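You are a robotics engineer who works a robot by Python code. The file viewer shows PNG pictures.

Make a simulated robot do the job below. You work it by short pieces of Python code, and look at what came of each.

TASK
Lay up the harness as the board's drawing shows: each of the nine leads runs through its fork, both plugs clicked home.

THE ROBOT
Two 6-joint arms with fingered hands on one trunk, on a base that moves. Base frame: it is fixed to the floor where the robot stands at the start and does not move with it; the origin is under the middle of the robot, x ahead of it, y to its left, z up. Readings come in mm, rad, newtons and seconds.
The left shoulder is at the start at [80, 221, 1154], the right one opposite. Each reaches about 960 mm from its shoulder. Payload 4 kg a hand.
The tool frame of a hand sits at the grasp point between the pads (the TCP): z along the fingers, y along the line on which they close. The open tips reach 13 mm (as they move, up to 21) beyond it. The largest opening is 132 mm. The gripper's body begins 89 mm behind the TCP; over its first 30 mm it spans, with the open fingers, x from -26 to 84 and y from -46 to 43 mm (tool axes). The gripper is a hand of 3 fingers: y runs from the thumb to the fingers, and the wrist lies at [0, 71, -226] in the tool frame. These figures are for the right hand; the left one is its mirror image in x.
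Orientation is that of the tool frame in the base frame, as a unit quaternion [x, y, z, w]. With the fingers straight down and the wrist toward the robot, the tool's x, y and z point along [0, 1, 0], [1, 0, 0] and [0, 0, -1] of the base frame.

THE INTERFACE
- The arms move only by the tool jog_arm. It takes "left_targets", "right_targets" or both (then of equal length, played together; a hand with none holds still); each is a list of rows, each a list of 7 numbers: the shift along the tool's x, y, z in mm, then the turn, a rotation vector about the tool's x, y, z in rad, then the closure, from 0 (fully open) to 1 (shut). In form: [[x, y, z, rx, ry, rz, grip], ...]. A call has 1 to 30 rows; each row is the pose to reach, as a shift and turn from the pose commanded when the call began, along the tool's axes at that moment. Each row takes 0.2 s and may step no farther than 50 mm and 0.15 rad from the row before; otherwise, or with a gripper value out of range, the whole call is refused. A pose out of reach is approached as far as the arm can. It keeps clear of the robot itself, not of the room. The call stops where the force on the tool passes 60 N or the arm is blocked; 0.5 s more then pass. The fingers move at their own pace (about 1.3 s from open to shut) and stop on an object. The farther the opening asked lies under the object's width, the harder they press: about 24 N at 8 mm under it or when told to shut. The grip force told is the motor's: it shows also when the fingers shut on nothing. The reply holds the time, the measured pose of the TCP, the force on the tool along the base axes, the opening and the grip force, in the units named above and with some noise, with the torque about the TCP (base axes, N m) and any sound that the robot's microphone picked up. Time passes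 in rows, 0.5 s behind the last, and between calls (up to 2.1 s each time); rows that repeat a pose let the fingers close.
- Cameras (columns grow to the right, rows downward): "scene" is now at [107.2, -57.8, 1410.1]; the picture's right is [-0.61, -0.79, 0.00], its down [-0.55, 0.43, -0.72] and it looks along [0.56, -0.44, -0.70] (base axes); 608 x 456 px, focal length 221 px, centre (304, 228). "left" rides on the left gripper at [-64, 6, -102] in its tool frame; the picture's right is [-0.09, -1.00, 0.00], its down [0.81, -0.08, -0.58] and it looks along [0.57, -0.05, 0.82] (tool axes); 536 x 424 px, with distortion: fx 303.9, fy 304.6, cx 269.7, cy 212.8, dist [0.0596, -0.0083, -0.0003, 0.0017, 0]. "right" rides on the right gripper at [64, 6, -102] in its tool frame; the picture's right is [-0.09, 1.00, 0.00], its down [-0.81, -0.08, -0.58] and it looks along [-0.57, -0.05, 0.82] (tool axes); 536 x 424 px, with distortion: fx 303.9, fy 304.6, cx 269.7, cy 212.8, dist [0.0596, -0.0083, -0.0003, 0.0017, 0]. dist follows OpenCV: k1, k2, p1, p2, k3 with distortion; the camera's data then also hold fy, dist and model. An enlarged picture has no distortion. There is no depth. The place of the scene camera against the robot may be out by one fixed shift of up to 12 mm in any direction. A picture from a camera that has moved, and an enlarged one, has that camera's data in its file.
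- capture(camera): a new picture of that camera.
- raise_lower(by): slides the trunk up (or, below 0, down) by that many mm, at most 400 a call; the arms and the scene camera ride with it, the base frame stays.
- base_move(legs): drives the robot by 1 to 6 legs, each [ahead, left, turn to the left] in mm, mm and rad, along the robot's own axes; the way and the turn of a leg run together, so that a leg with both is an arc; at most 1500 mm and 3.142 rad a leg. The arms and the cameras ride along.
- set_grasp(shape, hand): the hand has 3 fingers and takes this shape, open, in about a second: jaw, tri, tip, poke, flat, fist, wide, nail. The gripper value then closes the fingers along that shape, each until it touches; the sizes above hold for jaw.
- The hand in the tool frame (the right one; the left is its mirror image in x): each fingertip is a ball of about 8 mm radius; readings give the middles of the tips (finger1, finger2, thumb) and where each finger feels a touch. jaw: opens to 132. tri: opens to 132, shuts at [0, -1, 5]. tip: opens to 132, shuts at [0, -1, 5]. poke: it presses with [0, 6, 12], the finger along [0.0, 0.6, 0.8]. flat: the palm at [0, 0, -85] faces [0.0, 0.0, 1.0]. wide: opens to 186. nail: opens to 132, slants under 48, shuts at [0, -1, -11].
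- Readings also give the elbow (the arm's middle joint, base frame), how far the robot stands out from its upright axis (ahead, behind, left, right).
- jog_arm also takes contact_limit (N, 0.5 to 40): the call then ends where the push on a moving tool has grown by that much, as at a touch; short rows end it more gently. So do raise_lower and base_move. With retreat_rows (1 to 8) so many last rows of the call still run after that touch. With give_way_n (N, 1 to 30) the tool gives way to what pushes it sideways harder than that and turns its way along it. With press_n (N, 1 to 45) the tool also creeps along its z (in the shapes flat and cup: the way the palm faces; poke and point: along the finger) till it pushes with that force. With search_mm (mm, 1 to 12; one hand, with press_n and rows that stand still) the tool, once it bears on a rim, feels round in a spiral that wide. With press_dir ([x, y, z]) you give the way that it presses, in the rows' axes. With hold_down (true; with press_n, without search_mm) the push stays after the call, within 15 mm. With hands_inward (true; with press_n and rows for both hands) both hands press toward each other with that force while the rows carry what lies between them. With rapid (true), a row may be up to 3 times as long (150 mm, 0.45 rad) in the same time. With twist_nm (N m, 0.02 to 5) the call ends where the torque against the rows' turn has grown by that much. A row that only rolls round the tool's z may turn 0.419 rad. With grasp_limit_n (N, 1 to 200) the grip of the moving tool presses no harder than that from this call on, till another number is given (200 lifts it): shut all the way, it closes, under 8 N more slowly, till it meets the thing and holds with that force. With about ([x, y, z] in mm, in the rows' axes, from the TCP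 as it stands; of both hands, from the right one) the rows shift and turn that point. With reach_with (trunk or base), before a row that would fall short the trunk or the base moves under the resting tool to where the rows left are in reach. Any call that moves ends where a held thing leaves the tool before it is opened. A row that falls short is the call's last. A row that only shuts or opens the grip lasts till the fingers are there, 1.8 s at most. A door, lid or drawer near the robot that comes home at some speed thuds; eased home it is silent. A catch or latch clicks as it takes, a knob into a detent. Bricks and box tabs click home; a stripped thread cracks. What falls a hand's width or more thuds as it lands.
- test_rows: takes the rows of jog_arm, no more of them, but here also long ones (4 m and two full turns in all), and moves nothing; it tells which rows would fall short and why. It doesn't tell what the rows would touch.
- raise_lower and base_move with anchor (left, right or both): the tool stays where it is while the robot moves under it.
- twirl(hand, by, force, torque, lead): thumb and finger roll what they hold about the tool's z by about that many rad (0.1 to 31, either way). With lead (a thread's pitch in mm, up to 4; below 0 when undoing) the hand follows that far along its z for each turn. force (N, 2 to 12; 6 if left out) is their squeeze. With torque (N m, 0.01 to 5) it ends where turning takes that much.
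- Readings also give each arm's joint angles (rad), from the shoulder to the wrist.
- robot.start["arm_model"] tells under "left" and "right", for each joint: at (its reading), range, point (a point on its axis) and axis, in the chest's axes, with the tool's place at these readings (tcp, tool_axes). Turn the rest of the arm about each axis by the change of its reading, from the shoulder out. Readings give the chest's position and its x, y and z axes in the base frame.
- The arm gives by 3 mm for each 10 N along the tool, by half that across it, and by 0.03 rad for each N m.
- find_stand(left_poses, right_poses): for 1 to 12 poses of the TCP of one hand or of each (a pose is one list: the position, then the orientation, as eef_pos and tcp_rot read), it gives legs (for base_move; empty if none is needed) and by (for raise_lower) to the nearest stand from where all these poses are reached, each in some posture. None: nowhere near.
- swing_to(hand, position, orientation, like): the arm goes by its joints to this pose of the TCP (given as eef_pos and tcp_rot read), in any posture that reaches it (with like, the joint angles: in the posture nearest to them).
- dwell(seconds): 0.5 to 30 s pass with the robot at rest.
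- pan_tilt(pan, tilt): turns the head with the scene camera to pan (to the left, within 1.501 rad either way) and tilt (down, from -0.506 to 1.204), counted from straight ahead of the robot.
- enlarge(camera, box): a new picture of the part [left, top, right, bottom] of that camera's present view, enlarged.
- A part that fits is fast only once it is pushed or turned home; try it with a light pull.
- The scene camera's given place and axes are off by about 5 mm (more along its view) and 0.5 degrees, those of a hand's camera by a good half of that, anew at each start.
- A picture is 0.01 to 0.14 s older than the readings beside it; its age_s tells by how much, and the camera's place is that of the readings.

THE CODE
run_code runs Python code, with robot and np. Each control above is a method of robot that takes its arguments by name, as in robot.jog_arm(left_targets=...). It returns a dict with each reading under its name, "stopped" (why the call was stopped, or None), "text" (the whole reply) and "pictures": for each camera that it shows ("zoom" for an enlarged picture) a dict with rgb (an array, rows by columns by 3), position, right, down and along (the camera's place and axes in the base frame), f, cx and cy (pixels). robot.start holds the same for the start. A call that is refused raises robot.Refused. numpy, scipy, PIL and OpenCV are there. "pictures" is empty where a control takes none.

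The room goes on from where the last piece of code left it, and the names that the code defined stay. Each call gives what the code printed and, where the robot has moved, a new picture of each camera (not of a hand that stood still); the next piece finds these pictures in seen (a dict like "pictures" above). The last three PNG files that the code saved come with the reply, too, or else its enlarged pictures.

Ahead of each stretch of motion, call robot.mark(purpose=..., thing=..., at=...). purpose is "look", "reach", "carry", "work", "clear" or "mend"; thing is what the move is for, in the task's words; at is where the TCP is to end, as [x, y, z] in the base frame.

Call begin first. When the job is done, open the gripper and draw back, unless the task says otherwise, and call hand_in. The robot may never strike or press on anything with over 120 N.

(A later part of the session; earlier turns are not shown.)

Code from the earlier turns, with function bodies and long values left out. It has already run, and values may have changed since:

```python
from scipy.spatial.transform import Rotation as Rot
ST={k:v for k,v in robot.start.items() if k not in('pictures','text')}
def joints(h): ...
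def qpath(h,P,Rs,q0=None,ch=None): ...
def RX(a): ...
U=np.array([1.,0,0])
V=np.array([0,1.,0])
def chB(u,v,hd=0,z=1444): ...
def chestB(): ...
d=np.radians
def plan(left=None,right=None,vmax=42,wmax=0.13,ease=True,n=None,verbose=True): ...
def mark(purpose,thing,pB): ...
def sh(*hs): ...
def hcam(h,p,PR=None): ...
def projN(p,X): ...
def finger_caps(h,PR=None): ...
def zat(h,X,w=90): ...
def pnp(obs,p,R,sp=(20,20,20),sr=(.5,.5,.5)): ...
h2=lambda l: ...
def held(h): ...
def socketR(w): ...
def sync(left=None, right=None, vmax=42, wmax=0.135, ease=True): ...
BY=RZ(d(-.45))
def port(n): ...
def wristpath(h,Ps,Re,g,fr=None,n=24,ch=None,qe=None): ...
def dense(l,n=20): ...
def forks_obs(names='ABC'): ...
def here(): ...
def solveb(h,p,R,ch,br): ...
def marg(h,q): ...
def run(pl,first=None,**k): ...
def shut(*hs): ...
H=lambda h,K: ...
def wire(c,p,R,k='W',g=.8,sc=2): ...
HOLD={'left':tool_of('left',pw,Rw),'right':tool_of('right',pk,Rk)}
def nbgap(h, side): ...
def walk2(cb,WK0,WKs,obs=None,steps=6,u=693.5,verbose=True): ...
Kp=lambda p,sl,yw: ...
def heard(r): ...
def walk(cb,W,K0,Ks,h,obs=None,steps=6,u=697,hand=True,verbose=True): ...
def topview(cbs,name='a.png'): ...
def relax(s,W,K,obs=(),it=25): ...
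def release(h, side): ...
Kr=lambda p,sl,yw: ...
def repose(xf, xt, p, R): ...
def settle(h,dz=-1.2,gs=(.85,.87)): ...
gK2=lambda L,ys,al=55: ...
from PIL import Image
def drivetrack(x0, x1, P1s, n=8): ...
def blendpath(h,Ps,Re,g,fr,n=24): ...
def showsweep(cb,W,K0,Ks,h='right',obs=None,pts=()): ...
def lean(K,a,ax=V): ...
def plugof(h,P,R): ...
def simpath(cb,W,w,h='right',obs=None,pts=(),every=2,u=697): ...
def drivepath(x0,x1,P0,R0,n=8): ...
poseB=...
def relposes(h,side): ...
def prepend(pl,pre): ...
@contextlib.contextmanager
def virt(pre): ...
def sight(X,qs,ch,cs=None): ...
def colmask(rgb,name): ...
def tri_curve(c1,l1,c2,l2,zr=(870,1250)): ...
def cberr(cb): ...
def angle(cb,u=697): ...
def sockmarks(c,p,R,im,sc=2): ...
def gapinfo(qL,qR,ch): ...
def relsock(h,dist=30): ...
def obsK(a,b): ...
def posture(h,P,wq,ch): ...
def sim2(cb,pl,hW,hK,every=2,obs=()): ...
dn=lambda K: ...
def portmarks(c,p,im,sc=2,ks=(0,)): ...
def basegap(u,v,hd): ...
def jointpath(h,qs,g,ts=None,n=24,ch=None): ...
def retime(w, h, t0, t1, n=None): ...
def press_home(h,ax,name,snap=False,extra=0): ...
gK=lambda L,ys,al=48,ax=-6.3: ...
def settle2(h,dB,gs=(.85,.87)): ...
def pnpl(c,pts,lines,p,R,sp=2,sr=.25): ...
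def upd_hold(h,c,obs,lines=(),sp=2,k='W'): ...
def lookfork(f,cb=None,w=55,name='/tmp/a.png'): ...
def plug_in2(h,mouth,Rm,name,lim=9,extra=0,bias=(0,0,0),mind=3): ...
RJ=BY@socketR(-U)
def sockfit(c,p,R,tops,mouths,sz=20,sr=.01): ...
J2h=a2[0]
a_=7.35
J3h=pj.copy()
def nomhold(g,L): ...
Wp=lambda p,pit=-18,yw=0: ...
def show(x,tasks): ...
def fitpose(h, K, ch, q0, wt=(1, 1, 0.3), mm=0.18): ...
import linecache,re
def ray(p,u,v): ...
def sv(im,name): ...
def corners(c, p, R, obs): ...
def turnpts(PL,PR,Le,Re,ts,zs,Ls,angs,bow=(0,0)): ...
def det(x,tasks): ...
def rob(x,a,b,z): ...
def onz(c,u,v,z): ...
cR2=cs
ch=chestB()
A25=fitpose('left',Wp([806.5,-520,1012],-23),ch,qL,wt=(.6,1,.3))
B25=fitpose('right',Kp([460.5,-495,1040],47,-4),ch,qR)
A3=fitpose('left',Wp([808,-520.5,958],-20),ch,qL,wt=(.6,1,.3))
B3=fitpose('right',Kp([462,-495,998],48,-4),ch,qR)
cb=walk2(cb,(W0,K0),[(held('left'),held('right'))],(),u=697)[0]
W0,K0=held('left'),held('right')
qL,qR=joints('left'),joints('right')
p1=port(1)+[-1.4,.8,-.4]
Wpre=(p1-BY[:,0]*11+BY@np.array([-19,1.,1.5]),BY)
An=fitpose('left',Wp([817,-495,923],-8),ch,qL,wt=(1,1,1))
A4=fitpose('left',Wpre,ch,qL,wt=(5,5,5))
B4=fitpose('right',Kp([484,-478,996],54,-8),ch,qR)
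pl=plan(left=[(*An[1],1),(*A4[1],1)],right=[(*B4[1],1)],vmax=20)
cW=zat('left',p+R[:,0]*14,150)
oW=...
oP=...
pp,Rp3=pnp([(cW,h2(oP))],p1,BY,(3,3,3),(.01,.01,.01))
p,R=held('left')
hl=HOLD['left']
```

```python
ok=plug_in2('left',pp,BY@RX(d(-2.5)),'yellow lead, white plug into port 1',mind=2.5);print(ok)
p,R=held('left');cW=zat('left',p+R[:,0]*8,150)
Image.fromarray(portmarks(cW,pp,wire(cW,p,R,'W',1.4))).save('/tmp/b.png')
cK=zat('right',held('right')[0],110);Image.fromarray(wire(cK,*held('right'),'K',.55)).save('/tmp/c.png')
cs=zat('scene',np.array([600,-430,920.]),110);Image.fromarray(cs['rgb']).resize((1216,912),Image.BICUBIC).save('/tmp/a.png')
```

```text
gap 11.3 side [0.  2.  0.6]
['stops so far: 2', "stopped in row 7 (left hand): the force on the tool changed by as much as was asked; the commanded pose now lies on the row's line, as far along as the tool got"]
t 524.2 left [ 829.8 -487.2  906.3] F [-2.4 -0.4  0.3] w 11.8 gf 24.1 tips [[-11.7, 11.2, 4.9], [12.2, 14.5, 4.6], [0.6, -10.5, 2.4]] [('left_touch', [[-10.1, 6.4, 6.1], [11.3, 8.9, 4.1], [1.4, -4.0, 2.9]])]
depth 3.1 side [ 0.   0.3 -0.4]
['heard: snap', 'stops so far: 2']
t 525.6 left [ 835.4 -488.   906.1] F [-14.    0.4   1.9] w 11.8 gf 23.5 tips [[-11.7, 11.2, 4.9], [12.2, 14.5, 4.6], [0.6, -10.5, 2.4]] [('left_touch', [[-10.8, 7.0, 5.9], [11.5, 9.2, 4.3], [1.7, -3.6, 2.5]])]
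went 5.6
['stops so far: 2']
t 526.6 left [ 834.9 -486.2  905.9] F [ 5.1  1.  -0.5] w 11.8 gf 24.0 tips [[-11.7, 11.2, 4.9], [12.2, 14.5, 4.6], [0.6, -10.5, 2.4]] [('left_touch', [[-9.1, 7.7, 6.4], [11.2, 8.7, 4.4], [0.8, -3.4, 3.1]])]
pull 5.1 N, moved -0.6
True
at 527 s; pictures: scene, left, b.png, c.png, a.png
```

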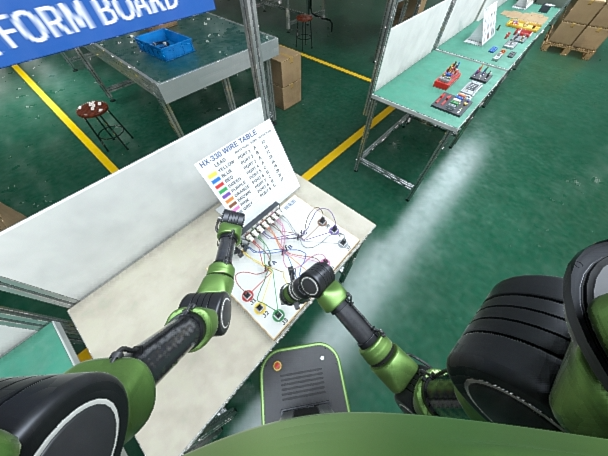

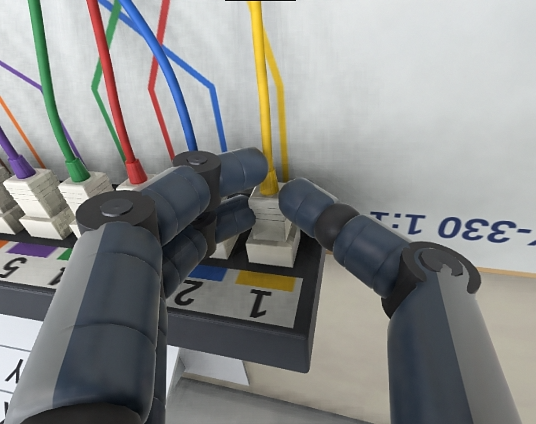

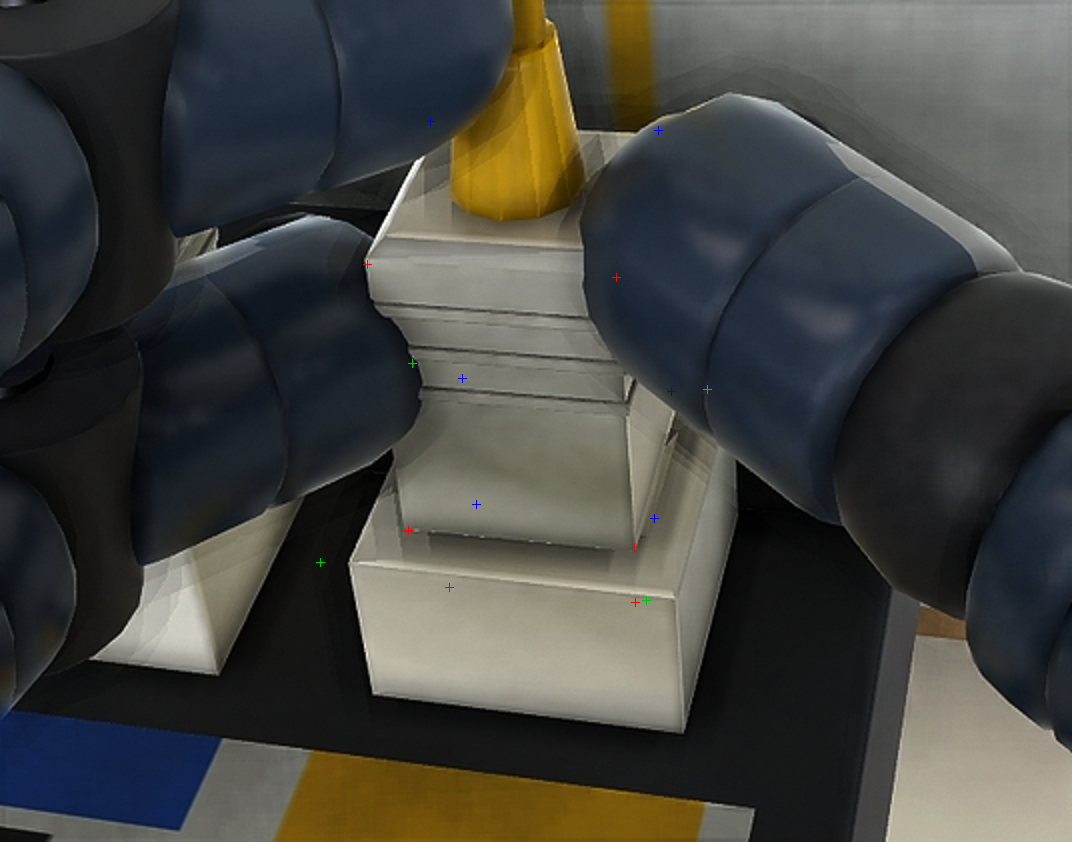

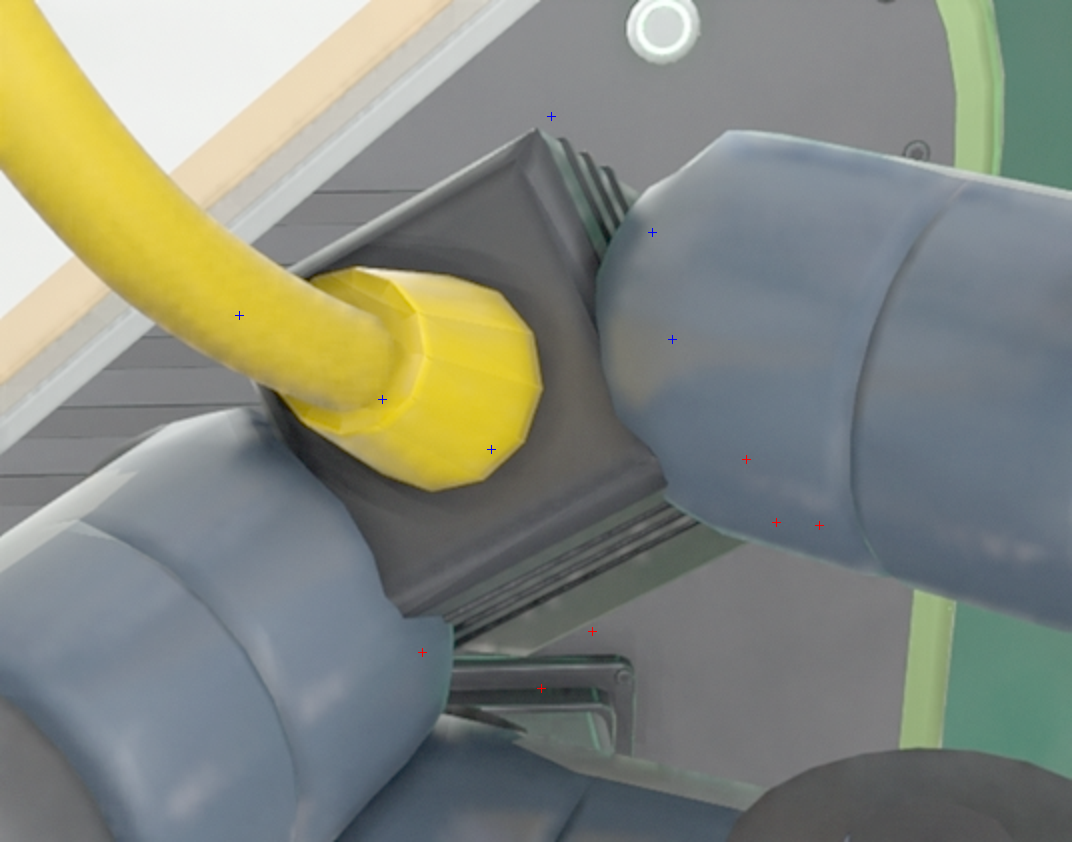

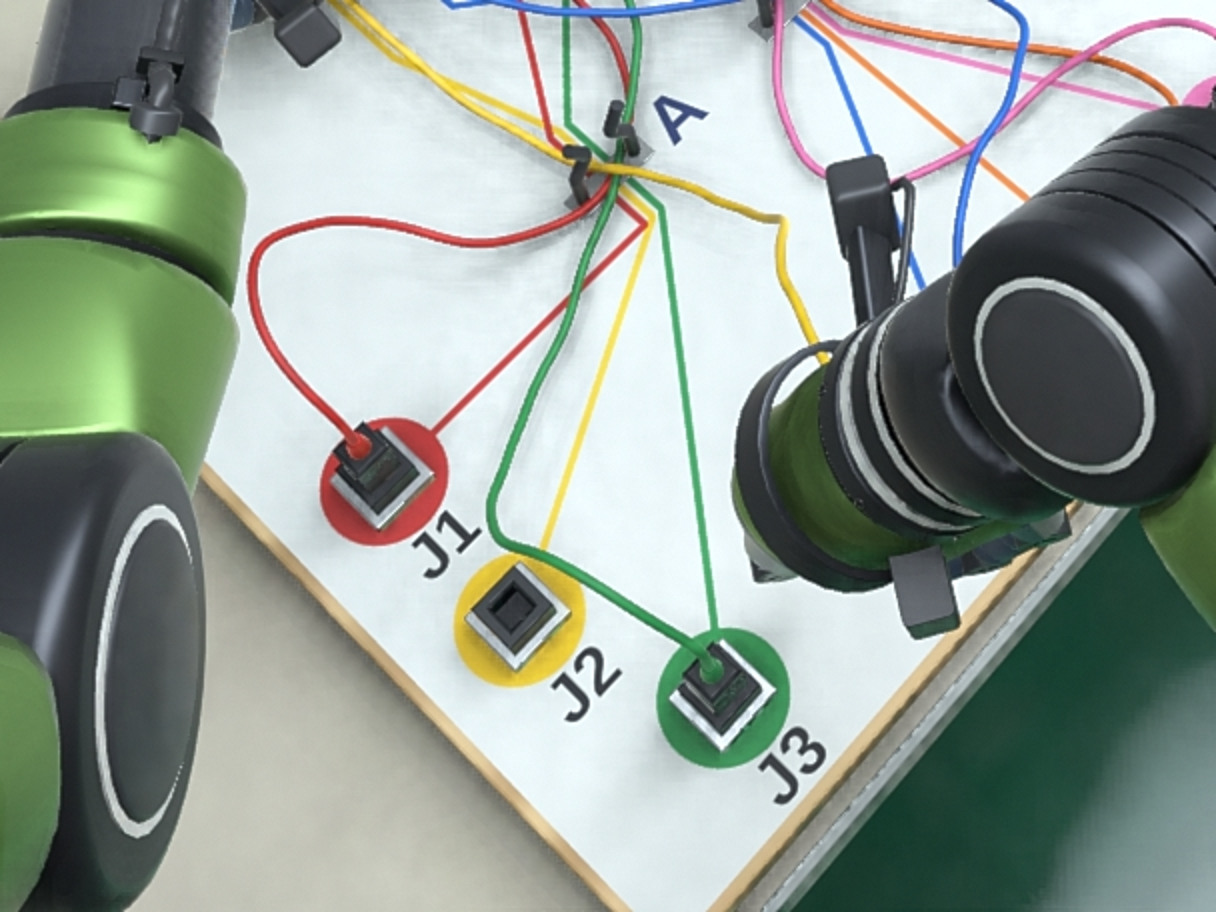

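```python
cR=hcam('right',robot.capture(camera='right')['pictures']['right']);Image.fromarray(cR['rgb']).resize((1072,848),Image.BICUBIC).save('/tmp/b.png')
def poly(px,n=20): px=np.array(px,float);return np.concatenate([np.linspace(a,b,n) for a,b in zip(px[:-1],px[1:])])
def tri(c,pxs,c2,L2):
    out=[]
    for px in pxs:
        o,v=ray(c,px[0]/2,px[1]/2);zs=np.arange(870,1010,1.);X=o+np.outer((zs-o[2])/v[2],v)
        dd=np.linalg.norm(projN(c2,X)[:,None]-L2[None],axis=2).min(1);i=dd.argmin();print(px,X[i].round(),round(dd[i],1));out.append(X[i])
    return np.array(out)
g1=tri(cs,[(500,543),(530,553),(570,570),(610,595),(660,627),(705,657)],cR,poly([(0,143),(15,152),(40,162),(70,168),(100,171),(125,168),(140,163)]))
g2=tri(cs,[(590,250),(570,310),(540,380),(510,450),(492,505),(496,537)],cR2,poly([(585,400),(560,425),(530,455),(500,490),(480,520),(460,545),(455,565)])/2)
rd=tri(cs,[(580,210),(530,236),(470,243),(400,226),(330,220),(270,240),(252,285),(275,360),(320,410)],cR2,poly([(575,400),(555,408),(520,405),(490,388),(460,362),(430,347),(405,343),(388,365),(385,400),(392,440),(398,470)])/2)
```

```text
(500, 543) [ 598. -381.  953.] 62.9
(530, 553) [ 585. -385.  963.] 35.4
(570, 570) [ 568. -390.  972.] 0.3
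(610, 595) [ 553. -393.  969.] 0.6
(660, 627) [ 537. -398.  956.] 0.5
(705, 657) [ 524. -403.  931.] 0.3
(590, 250) [ 674. -484.  893.] 0.2
(570, 310) [ 666. -464.  884.] 0.3
(540, 380) [ 649. -435.  899.] 0.6
(510, 450) [ 629. -408.  924.] 0.3
(492, 505) [ 617. -390.  932.] 0.2
(496, 537) [ 609. -383.  928.] 1.4
(580, 210) [ 684. -491.  905.] 0.1
(530, 236) [ 687. -469.  915.] 0.2
(470, 243) [ 679. -445.  971.] 0.0
(400, 226) [ 732. -441.  904.] 2.3
(330, 220) [ 705. -414. 1009.] 2.7
(270, 240) [ 721. -396.  996.] 0.1
(252, 285) [ 725. -383.  972.] 0.2
(275, 360) [ 701. -372.  964.] 0.1
(320, 410) [ 684. -371.  943.] 0.1
at 527 s; pictures: b.png
```

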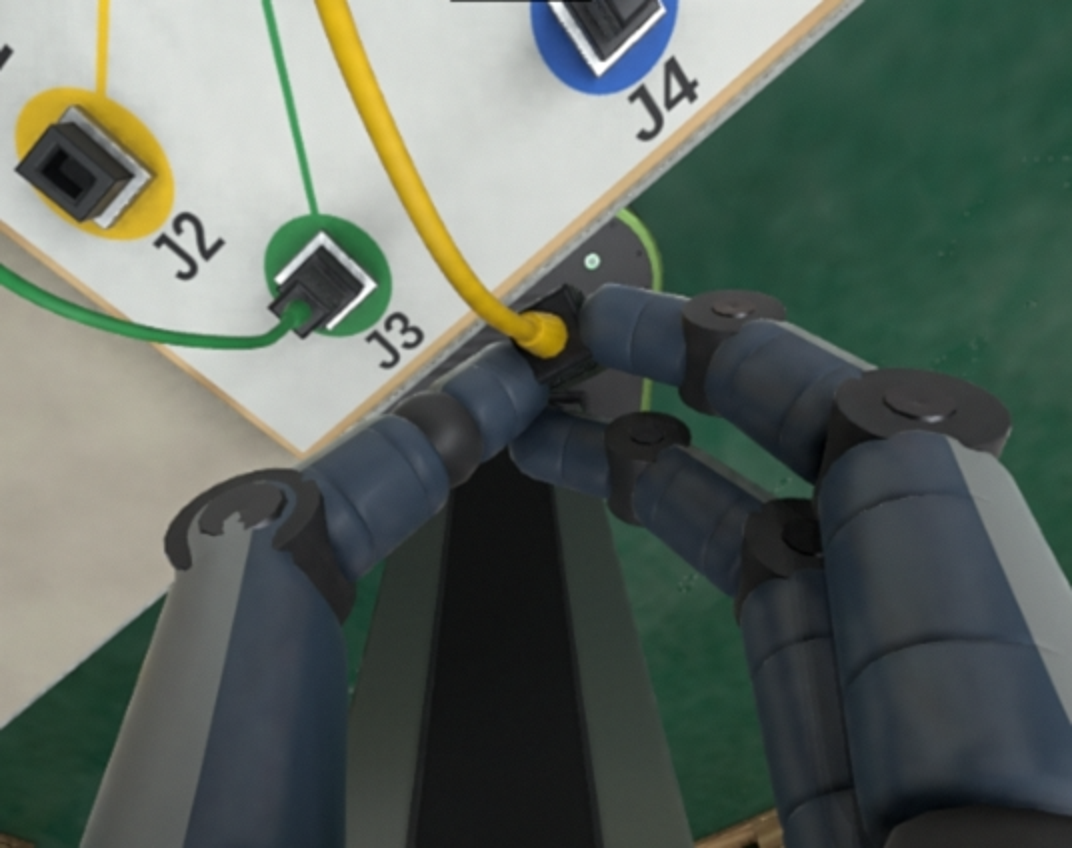

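```python
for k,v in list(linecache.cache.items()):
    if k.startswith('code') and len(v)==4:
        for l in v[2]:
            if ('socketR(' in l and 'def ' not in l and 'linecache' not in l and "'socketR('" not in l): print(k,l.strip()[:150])
oK=[((-9.6,a_,-a_),(536,127)),((11,-a_,a_),(527,654))]
im=upd_hold('right',cK,oK,lines=[((-9.6,-a_,a_),(-9.6,a_,a_),[(428,614),(667,487)]),((-9.6,-a_,-a_),(-9.6,-a_,a_),[(252,385),(262,407)]),((-9.6,-a_,-a_),(-9.6,a_,-a_),[(290,268)]),((11,-a_,a_),(11,a_,a_),[(742,546)]),((-9.6,-a_,a_),(11,-a_,a_),[(458,650)])],sp=2,k='K');Image.fromarray(im).save('/tmp/c.png')
ch=chestB();pj2=J2h+[0,0,1]
for w in(-U,V):
    P,R=H('right',(pj2+[0,0,11],BY@socketR(w)));print(P.round(),R.round(2).tolist())
    for x in(here(),[251,-254,-.9,1565],[300,-150,-.9,1565],[330,-120,-1.1,1565]):
        c_=chB(*x)
        for br in(-1,1):
            q,e=solveb('right',P,R,c_,br);print('   ',np.round(x,2),br,q.round(2),'e %.3f m %.2f'%(e,marg('right',q)),round(basegap(*x[:3])))
```

```text
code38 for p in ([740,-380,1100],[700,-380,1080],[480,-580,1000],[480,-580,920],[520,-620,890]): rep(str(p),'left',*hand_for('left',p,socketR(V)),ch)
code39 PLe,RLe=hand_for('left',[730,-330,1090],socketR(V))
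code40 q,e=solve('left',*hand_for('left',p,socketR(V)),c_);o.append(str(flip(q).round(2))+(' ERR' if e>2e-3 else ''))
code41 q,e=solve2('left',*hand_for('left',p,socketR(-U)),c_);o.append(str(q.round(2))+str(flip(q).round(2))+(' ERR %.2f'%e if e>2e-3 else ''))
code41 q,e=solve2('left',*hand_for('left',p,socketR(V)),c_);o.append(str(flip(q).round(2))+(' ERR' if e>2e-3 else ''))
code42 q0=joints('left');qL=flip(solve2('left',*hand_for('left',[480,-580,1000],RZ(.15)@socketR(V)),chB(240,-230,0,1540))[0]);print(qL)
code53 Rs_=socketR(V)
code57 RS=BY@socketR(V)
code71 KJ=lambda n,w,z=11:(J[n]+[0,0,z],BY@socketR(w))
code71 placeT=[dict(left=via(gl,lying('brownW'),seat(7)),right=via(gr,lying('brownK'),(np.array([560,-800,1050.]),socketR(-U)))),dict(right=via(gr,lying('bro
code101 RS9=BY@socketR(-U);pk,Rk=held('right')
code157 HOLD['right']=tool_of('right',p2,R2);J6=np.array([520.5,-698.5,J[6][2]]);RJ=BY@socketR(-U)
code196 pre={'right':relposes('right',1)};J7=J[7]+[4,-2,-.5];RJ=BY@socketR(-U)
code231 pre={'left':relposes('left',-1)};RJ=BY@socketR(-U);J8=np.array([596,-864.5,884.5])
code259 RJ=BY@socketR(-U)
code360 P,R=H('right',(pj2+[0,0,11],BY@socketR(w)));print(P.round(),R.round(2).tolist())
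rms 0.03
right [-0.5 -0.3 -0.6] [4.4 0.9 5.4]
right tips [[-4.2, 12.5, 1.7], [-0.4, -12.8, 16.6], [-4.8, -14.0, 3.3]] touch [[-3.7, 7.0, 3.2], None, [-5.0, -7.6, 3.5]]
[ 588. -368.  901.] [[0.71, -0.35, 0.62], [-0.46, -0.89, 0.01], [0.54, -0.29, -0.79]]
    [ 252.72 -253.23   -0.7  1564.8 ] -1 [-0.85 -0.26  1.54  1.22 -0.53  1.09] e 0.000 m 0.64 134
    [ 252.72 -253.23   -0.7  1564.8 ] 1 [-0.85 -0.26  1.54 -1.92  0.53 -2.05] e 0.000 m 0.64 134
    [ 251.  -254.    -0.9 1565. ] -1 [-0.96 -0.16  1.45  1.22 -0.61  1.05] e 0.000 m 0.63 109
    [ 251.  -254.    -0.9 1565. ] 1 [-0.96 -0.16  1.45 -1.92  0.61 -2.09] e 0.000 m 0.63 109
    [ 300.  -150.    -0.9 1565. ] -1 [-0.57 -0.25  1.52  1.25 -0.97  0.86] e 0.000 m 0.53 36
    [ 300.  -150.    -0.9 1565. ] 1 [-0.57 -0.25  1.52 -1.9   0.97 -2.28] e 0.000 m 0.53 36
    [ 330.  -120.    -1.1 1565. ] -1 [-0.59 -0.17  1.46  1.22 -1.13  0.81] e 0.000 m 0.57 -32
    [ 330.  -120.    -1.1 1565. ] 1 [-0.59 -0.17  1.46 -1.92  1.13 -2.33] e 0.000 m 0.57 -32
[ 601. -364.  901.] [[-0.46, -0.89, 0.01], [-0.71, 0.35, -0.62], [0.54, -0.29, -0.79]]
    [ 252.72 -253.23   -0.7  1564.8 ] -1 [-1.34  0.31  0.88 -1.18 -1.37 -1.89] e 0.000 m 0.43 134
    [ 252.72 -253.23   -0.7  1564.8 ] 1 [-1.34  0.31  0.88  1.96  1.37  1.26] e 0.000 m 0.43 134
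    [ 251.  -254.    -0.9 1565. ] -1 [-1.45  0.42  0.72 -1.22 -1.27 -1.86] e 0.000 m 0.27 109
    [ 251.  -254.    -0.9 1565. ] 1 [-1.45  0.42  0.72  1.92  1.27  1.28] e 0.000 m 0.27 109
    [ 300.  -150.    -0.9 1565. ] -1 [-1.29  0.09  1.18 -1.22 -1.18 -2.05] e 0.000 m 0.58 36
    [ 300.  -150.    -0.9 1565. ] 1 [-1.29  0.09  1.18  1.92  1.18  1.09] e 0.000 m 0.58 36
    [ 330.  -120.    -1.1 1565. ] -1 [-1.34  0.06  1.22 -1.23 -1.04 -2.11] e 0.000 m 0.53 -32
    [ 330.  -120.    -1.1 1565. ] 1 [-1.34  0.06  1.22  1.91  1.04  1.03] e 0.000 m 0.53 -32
at 527 s; pictures: c.png
```

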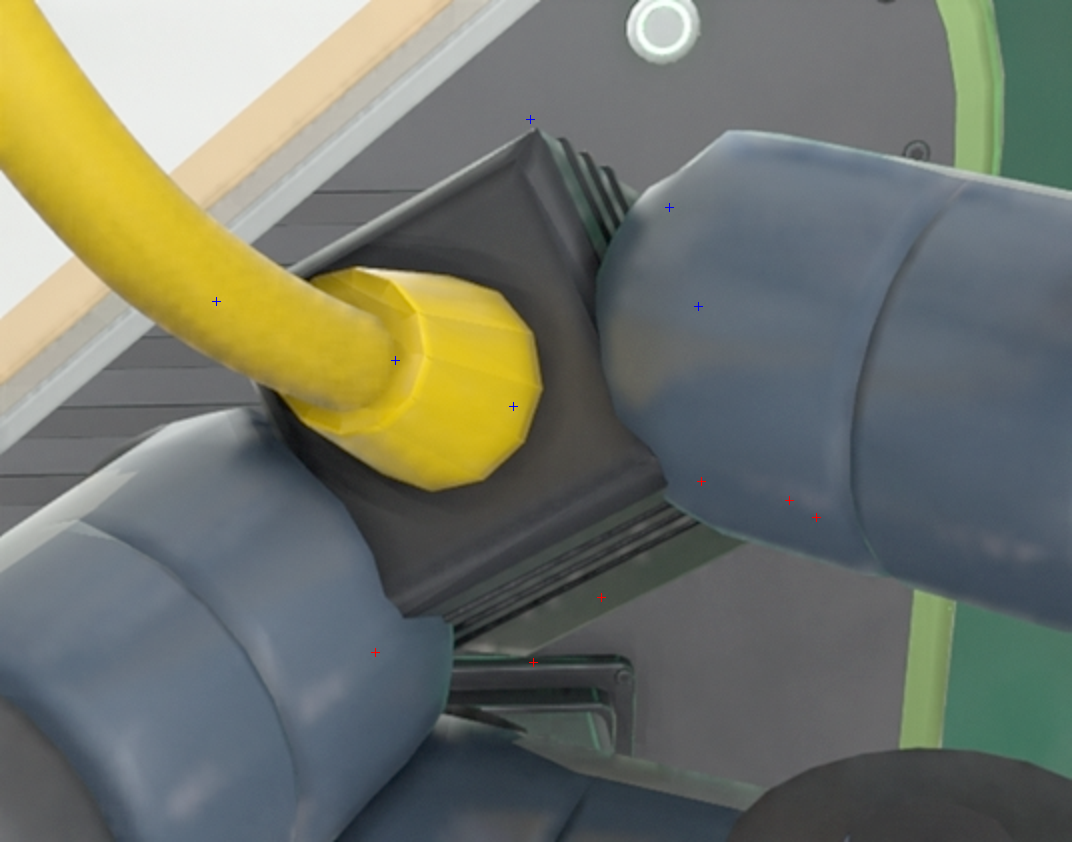

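```python
GREEN2=np.array([(697,-514,882),(674,-484,885),(666,-464,887),(649,-435,899),(629,-408,924),(617,-390,937),(600,-381,953),(585,-385,965),(568,-390,972),(553,-393,969),(537,-398,956),(524,-402.5,931),(521.3,-403,917)],float)
Gd=dense(list(GREEN2),3)
def handgap(P,R,X):
    out=[]
    for cp in finger_caps('right',(P,R)):
        a,b,r=cp;t=np.clip((X-a)@(b-a)/max(1e-6,(b-a)@(b-a)),0,1);out.append(np.linalg.norm(X-(a+t[:,None]*(b-a)),axis=1)-r)
    return np.array(out).min(0)
P,R=H('right',(pj2+[0,0,9],RJ))
for cp in finger_caps('right',(P,R)): print(cp[0].round(),cp[1].round(),cp[2])
plugpts=np.array([J3h+[a*7.4,b*7.4,22] for a in(1,-1) for b in(1,-1)]+[J3h+[0,0,33]])
print('to J3 plug',handgap(P,R,plugpts).round(1))
print('to green',handgap(P,R,GREEN2).round())
```

```text
[ 594. -385.  899.] [ 580. -398.  907.] 9.8
[ 580. -398.  907.] [ 556. -407.  930.] 11
[ 556. -407.  930.] [ 530. -403.  968.] 11
[ 580. -360.  895.] [ 566. -373.  903.] 9.8
[ 566. -373.  903.] [ 542. -382.  926.] 11
[ 542. -382.  926.] [ 513. -392.  955.] 11
[ 593. -359.  899.] [ 576. -333.  944.] 11
[ 576. -333.  944.] [ 543. -341.  979.] 11
to J3 plug [16.4 25.6 24.7 31.6 16.6]
to green [155. 118.  97.  64.  39.  35.  39.  37.  26.  12.  -5.   7.  17.]
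at 527 s; pictures: none, as the robot has not moved
```

```python
pre={'left':relposes('left',-1)};S1=(pp-BY[:,0]*11,BY)
with virt(pre):
    Ph,Rh=H('right',(pj2+[0,0,28.5],RJ));o=Ph-(pj2+[0,0,28.5]);print(Ph.round(),o.round(1))
    Ks=np.array([(516,-432,1012),(555,-378,1016),(586,-342,990),(595,-335,942),(596,-348,918),pj2+[0,0,28.5]])
    wr=blendpath('right',list(Ks+o),Rh,1,[.25,.55,.85,1,1,1],n=42)
    P1=poseB('left')[0]
    wl=retime(wristpath('left',[P1+[-4,10,45],[845,-430,1020],[865,-365,1040]],None,.82,[.1,.5,1],qe=np.array([.2,-1.6,.5]),n=42),'left',0,.62)
    pl=sync(wl,wr,vmax=30,wmax=.12)
    print(np.c_[pl['right'][0],qpath('right',*pl['right'][:2],ch=ch)[0]].round(2))
    print('gap to green',[int(handgap(P_,R_,Gd).min()) for P_,R_ in zip(*pl['right'][:2])])
    print('plug to green',[int(min(np.linalg.norm(Gd-(plugof('right',P_,R_)[0]+plugof('right',P_,R_)[1][:,0]*x),axis=1).min() for x in(-20,-10,0,10,20))) for P_,R_ in zip(*pl['right'][:2])])
cby=walk2(cb,(W0,K0),[(S1,held('right'))],forks_obs('A'),u=697,steps=10)[0]
cbj=simpath(cby,S1,wr,'right',forks_obs('A'),pts=[(617,-390),(585,-385)],every=6);print(cbj.X.round()[::2].tolist())
```

```text
[ 588. -368.  919.] [-8.6  5.1  4.6]
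left rows 20 ikerr 0.000 marg 0.30 dq 0.18 low 141 qend [ 0.19 -0.09  1.92  0.2  -1.6   0.5 ]
right rows 20 ikerr 0.000 marg 0.45 dq 0.23 low 101 qend [-0.85 -0.28  1.61  1.14 -0.55  1.18]
armgap 45 at 9
dist [350. 320. 309. 302. 296. 290. 287. 288. 294. 303.]
[[ 488.67 -458.51 1007.66   -0.62   -0.31    2.1     0.52   -1.36    2.04]
 [ 502.72 -434.43 1015.32   -0.69   -0.33    2.12    0.52   -1.26    2.05]
 [ 518.3  -410.58 1018.39   -0.77   -0.33    2.11    0.51   -1.16    2.05]
 [ 526.9  -398.53 1019.42   -0.81   -0.33    2.1     0.51   -1.1     2.05]
 [ 533.6  -389.49 1020.02   -0.84   -0.32    2.09    0.51   -1.06    2.05]
 [ 540.06 -380.99 1020.42   -0.86   -0.32    2.07    0.5    -1.02    2.05]
 [ 545.94 -373.49 1020.57   -0.89   -0.31    2.06    0.5    -0.98    2.04]
 [ 551.66 -366.39 1019.67   -0.91   -0.31    2.05    0.51   -0.93    2.03]
 [ 557.68 -359.07 1016.85   -0.93   -0.31    2.02    0.51   -0.89    2.01]
 [ 563.17 -352.51 1012.89   -0.94   -0.3     2.      0.52   -0.84    1.99]
 [ 568.   -346.89 1008.34   -0.96   -0.3     1.97    0.54   -0.79    1.96]
 [ 572.39 -341.98 1003.11   -0.97   -0.3     1.94    0.56   -0.74    1.92]
 [ 575.94 -338.28  997.54   -0.98   -0.3     1.91    0.59   -0.69    1.87]
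 [ 578.54 -335.96  991.38   -0.98   -0.3     1.88    0.63   -0.65    1.82]
 [ 580.88 -334.02  982.87   -0.99   -0.29    1.85    0.66   -0.61    1.77]
 [ 583.21 -332.12  971.39   -0.99   -0.29    1.8     0.72   -0.57    1.7 ]
 [ 585.57 -330.35  955.31   -0.99   -0.28    1.73    0.83   -0.51    1.57]
 [ 587.19 -337.22  927.19   -0.96   -0.27    1.63    1.03   -0.46    1.34]
 [ 587.6  -357.36  919.32   -0.89   -0.27    1.61    1.12   -0.52    1.21]
 [ 587.65 -367.71  918.74   -0.85   -0.28    1.61    1.14   -0.55    1.18]]
gap to green [71, 56, 44, 41, 41, 40, 39, 37, 36, 34, 33, 32, 29, 25, 20, 16, 13, 6, -10, 0]
plug to green [89, 67, 45, 36, 31, 29, 29, 30, 32, 34, 37, 40, 41, 42, 42, 44, 45, 40, 25, 19]
[ 846. -491.  900.] [ 486. -477.  994.] [(-512, 879), (-508, 876), (-506, 875), (-504, 873), (-505, 872), (-504, 872), (-504, 871), (-504, 870), (-504, 870), (-504, 870)] T 205
[ 508. -440. 1008.] nose [-0.5 -0.  -0.9] at [-504.  871.] T 261 [' 70/1006', ' 64/1030']
[ 542. -393. 1013.] nose [-0.3 -0.  -0.9] at [-504.  880.] T 270 [' 29/1037', ' 18/1049']
[ 574. -354. 1004.] nose [-0.2 -0.  -1. ] at [-504.  885.] T 282 ['  3/1038', ' 22/1045']
[ 591. -338.  969.] nose [-0.1 -0.  -1. ] at [-504.  870.] T 271 ['  8/1007', ' 33/1015']
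[ 595. -337.  933.] nose [ 0.  0. -1.] at [-506.  870.] T 228 ['  9/ 984', ' 22/ 987']
[ 596. -351.  917.] nose [ 0.  0. -1.] at [-518.  870.] T 230 [' 16/ 973', ' 15/ 973']
[ 596. -373.  914.] nose [ 0.  0. -1.] at [-524.  870.] T 229 [' 21/ 965', ' 11/ 963']
[[825.0, -491.0, 900.0], [796.0, -496.0, 896.0], [770.0, -506.0, 887.0], [742.0, -513.0, 879.0], [714.0, -520.0, 873.0], [685.0, -525.0, 870.0], [657.0, -522.0, 876.0], [632.0, -513.0, 889.0], [612.0, -500.0, 906.0], [600.0, -483.0, 926.0], [598.0, -464.0, 949.0], [597.0, -440.0, 966.0], [597.0, -411.0, 971.0], [596.0, -384.0, 961.0], [596.0, -373.0, 934.0]]
at 527 s; pictures: none, as the robot has not moved
```

```python
with virt(pre): pl=sync(wl,wr,vmax=19,wmax=.13)
print(pl['right'][0].round()[-9:])
pl=prepend(pl,pre)
mark('carry','yellow lead, black plug to J2',pl['right'][0][-1]);r=run(pl);sh()
p,R=held('right');cS=zat('right',p+[0,0,-6],130);Image.fromarray(sockmarks(cS,pj2,RJ,wire(cS,p,R,'K',.6))).save('/tmp/c.png')
cs=zat('scene',np.array([640,-440,920.]),100);Image.fromarray(cs['rgb']).resize((1216,912),Image.BICUBIC).save('/tmp/a.png')
```

```text
left rows 22 ikerr 0.000 marg 0.30 dq 0.15 low 138 qend [ 0.19 -0.09  1.92  0.2  -1.6   0.5 ]
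right rows 22 ikerr 0.000 marg 0.45 dq 0.15 low 101 qend [-0.85 -0.28  1.61  1.14 -0.55  1.18]
armgap 45 at 10
dist [353. 334. 315. 306. 299. 293. 288. 287. 291. 300. 303.]
[[ 576. -338.  997.]
 [ 579. -336.  990.]
 [ 582. -333.  980.]
 [ 584. -332.  967.]
 [ 586. -330.  950.]
 [ 587. -334.  932.]
 [ 587. -348.  921.]
 [ 588. -361.  919.]
 [ 588. -368.  919.]]
['stops so far: 2']
t 532.2 left [ 861.8 -366.7 1039.6] F [-0.6 -0.6  0.2] w 22.4 gf 0.1 tips [[-11.3, 19.0, 6.2], [12.0, 20.3, 5.2], [0.1, -20.8, 4.5]] []
t 532.2 right [ 587.1 -367.9  919.8] F [0.4 0.2 0.1] w 7.0 gf 24.2 tips [[11.7, 17.5, 6.5], [-12.3, -1.4, -0.1], [0.2, -6.1, 0.7]] [('right_touch', [[9.4, 11.7, 4.8], None, [-0.2, -1.6, 2.2]])]
at 532 s; pictures: scene, right, left, c.png, a.png
```

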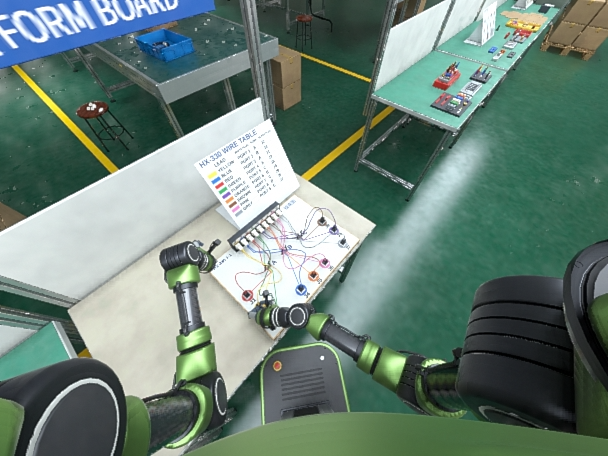

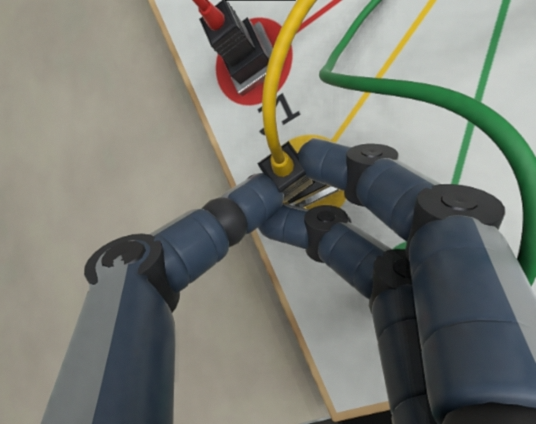

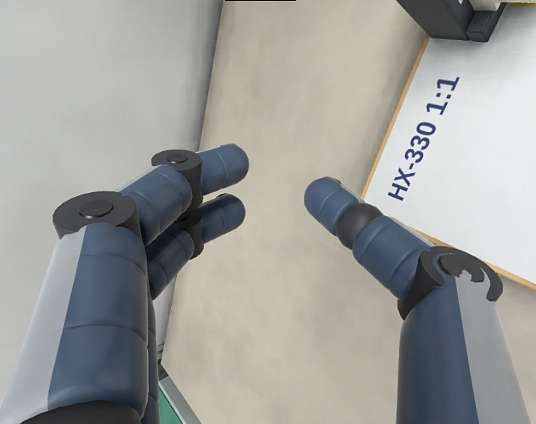

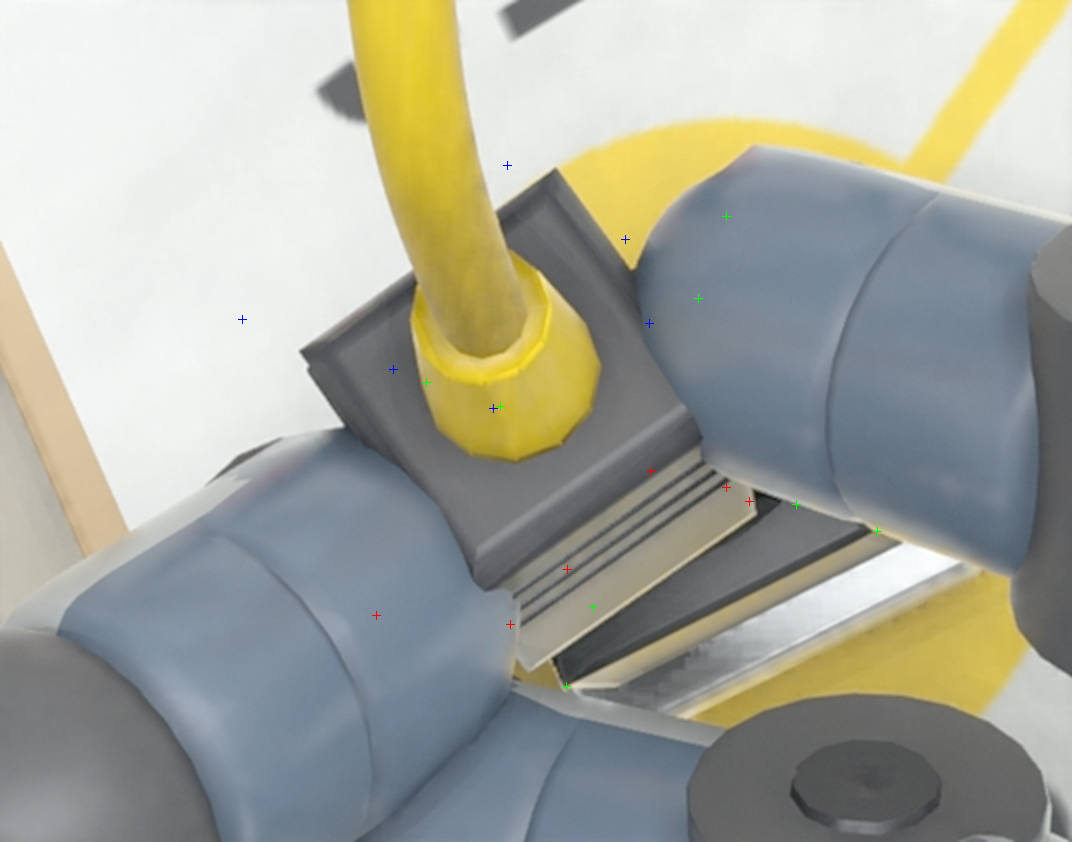

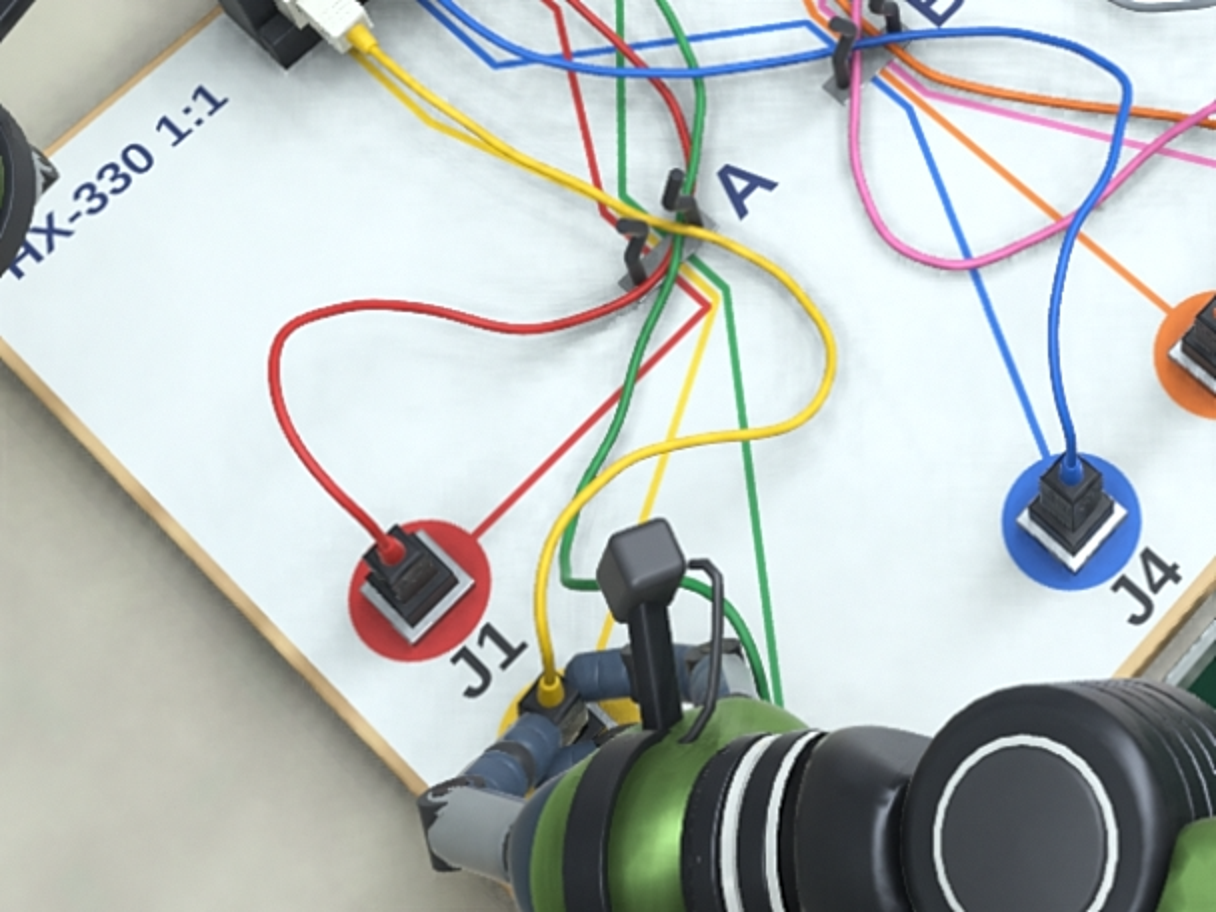

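```python
import inspect
oK=[((-9.6,a_,-a_),(556,167)),((-9.6,-a_,-a_),(299,351)),((11,-a_,a_),(530,672)),((11,a_,a_),(757,515))]
lines=[((-9.6,-a_,a_),(-9.6,a_,a_),[(495,586),(701,443)])]
HOLD0=HOLD['right']
im=upd_hold('right',cS,oK,lines,sp=2.5,k='K')
Image.fromarray(im).save('/tmp/a.png')
p,R=held('right');print(p,p+20.1*R[:,0]-pj2,np.degrees(Rot.from_matrix(RJ.T@R).as_rotvec()))
```

```text
rms 0.02
right [1.6 0.8 1.5] [-10.2  -2.8 -12.5]
right tips [[-5.3, 13.7, 3.7], [3.7, -14.7, 13.0], [-4.6, -13.2, 2.7]] touch [[-5.7, 7.2, 3.3], None, [-2.7, -9.1, 4.2]]
[ 594.224 -373.822  913.638] [-3.38   3.189  8.367] [-10.183  -2.819 -12.497]
at 532 s; pictures: a.png
```

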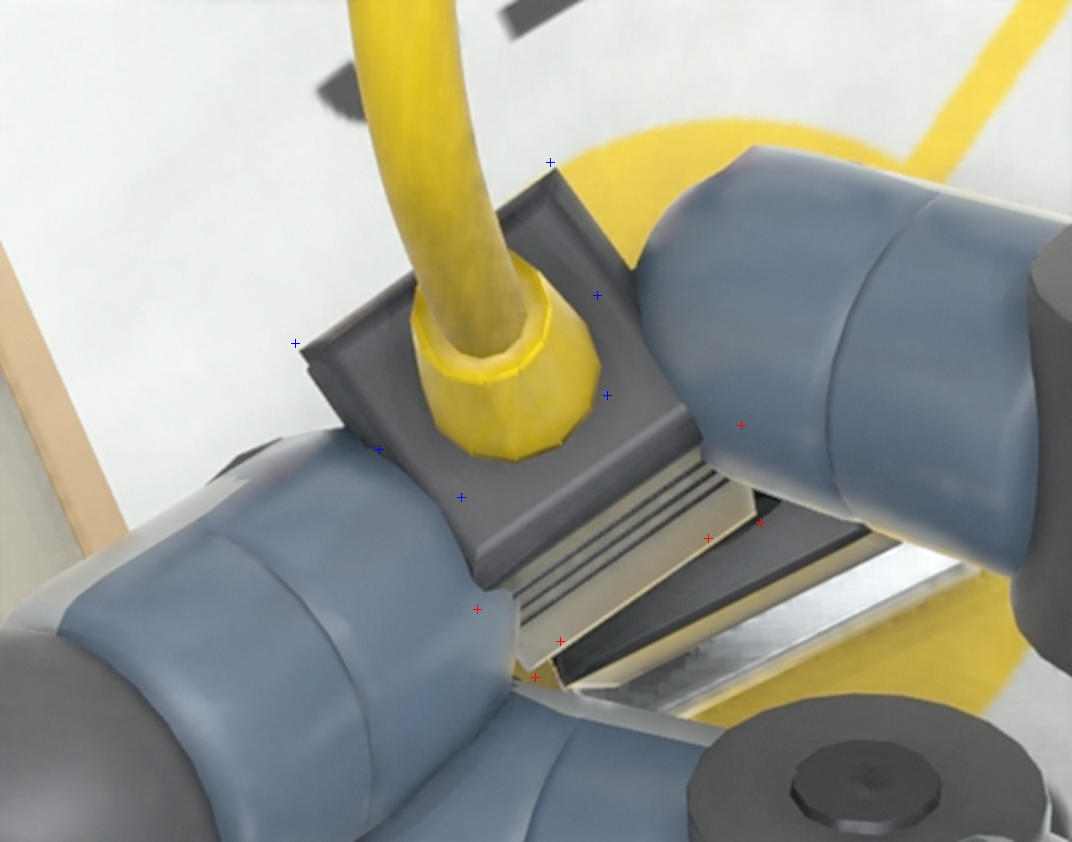

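```python
pj,_=pnpl(cS,[((0,-10.5,10.5),(566,687))],[((0,-10.5,10.5),(0,10.5,10.5),[(870,531)]),((0,-10.5,10.5),(0,-10.5,-10.5),[(553,661)])],pj2,RJ,sp=(3,3,.3),sr=.003)
print(pj)
P0,R0=poseB('right');Pn,Rn=H('right',(pj+[0,0,24.5],RJ));print(P0,R0,Pn,Rn)
pl=plan(right=[(Pn,Rn,1)],vmax=4,wmax=.07,ease=False)
for t in ST['right_fingertips']: print((P0+R0@np.array(t)).round(1),(Pn+Rn@np.array(t)).round(1))
Pe,Re=H('right',(pj+[0,0,11],RJ))
for t in ST['right_fingertips']: print((Pe+Re@np.array(t)).round(1))
c=zat('scene',np.array([620,-420,920.]),130);Image.fromarray(c['rgb']).resize((1216,912),Image.BICUBIC).save('/tmp/a.png')
c2=robot.capture(camera='right')['pictures']['right'];Image.fromarray(c2['rgb']).resize((1072,848),Image.BICUBIC).save('/tmp/b.png')
```

```text
rms 0.09
[ 596.345 -372.697  885.671]
[ 587.056 -367.947  919.8  ] [[ 0.706 -0.35   0.616]
 [-0.455 -0.89   0.015]
 [ 0.543 -0.291 -0.788]] [ 590.187 -364.48   914.464] [[ 0.597 -0.497  0.63 ]
 [-0.438 -0.86  -0.264]
 [ 0.673 -0.118 -0.731]]
right rows 5 ikerr 0.000 marg 0.67 dq 0.36 low 80 qend [-1.11 -0.25  1.57  0.01 -0.26  2.25]
armgap 109
[ 593.2 -388.8  915.9] [ 592.6 -386.4  915.5]
[ 578.8 -361.1  913.6] [ 583.5 -357.9  906.4]
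[ 589.8 -362.6  921.1] [ 593.8 -359.5  914.8]
[ 592.6 -386.4  902. ]
[ 583.5 -357.9  892.9]
[ 593.8 -359.5  901.3]
at 532 s; pictures: a.png, b.png
```

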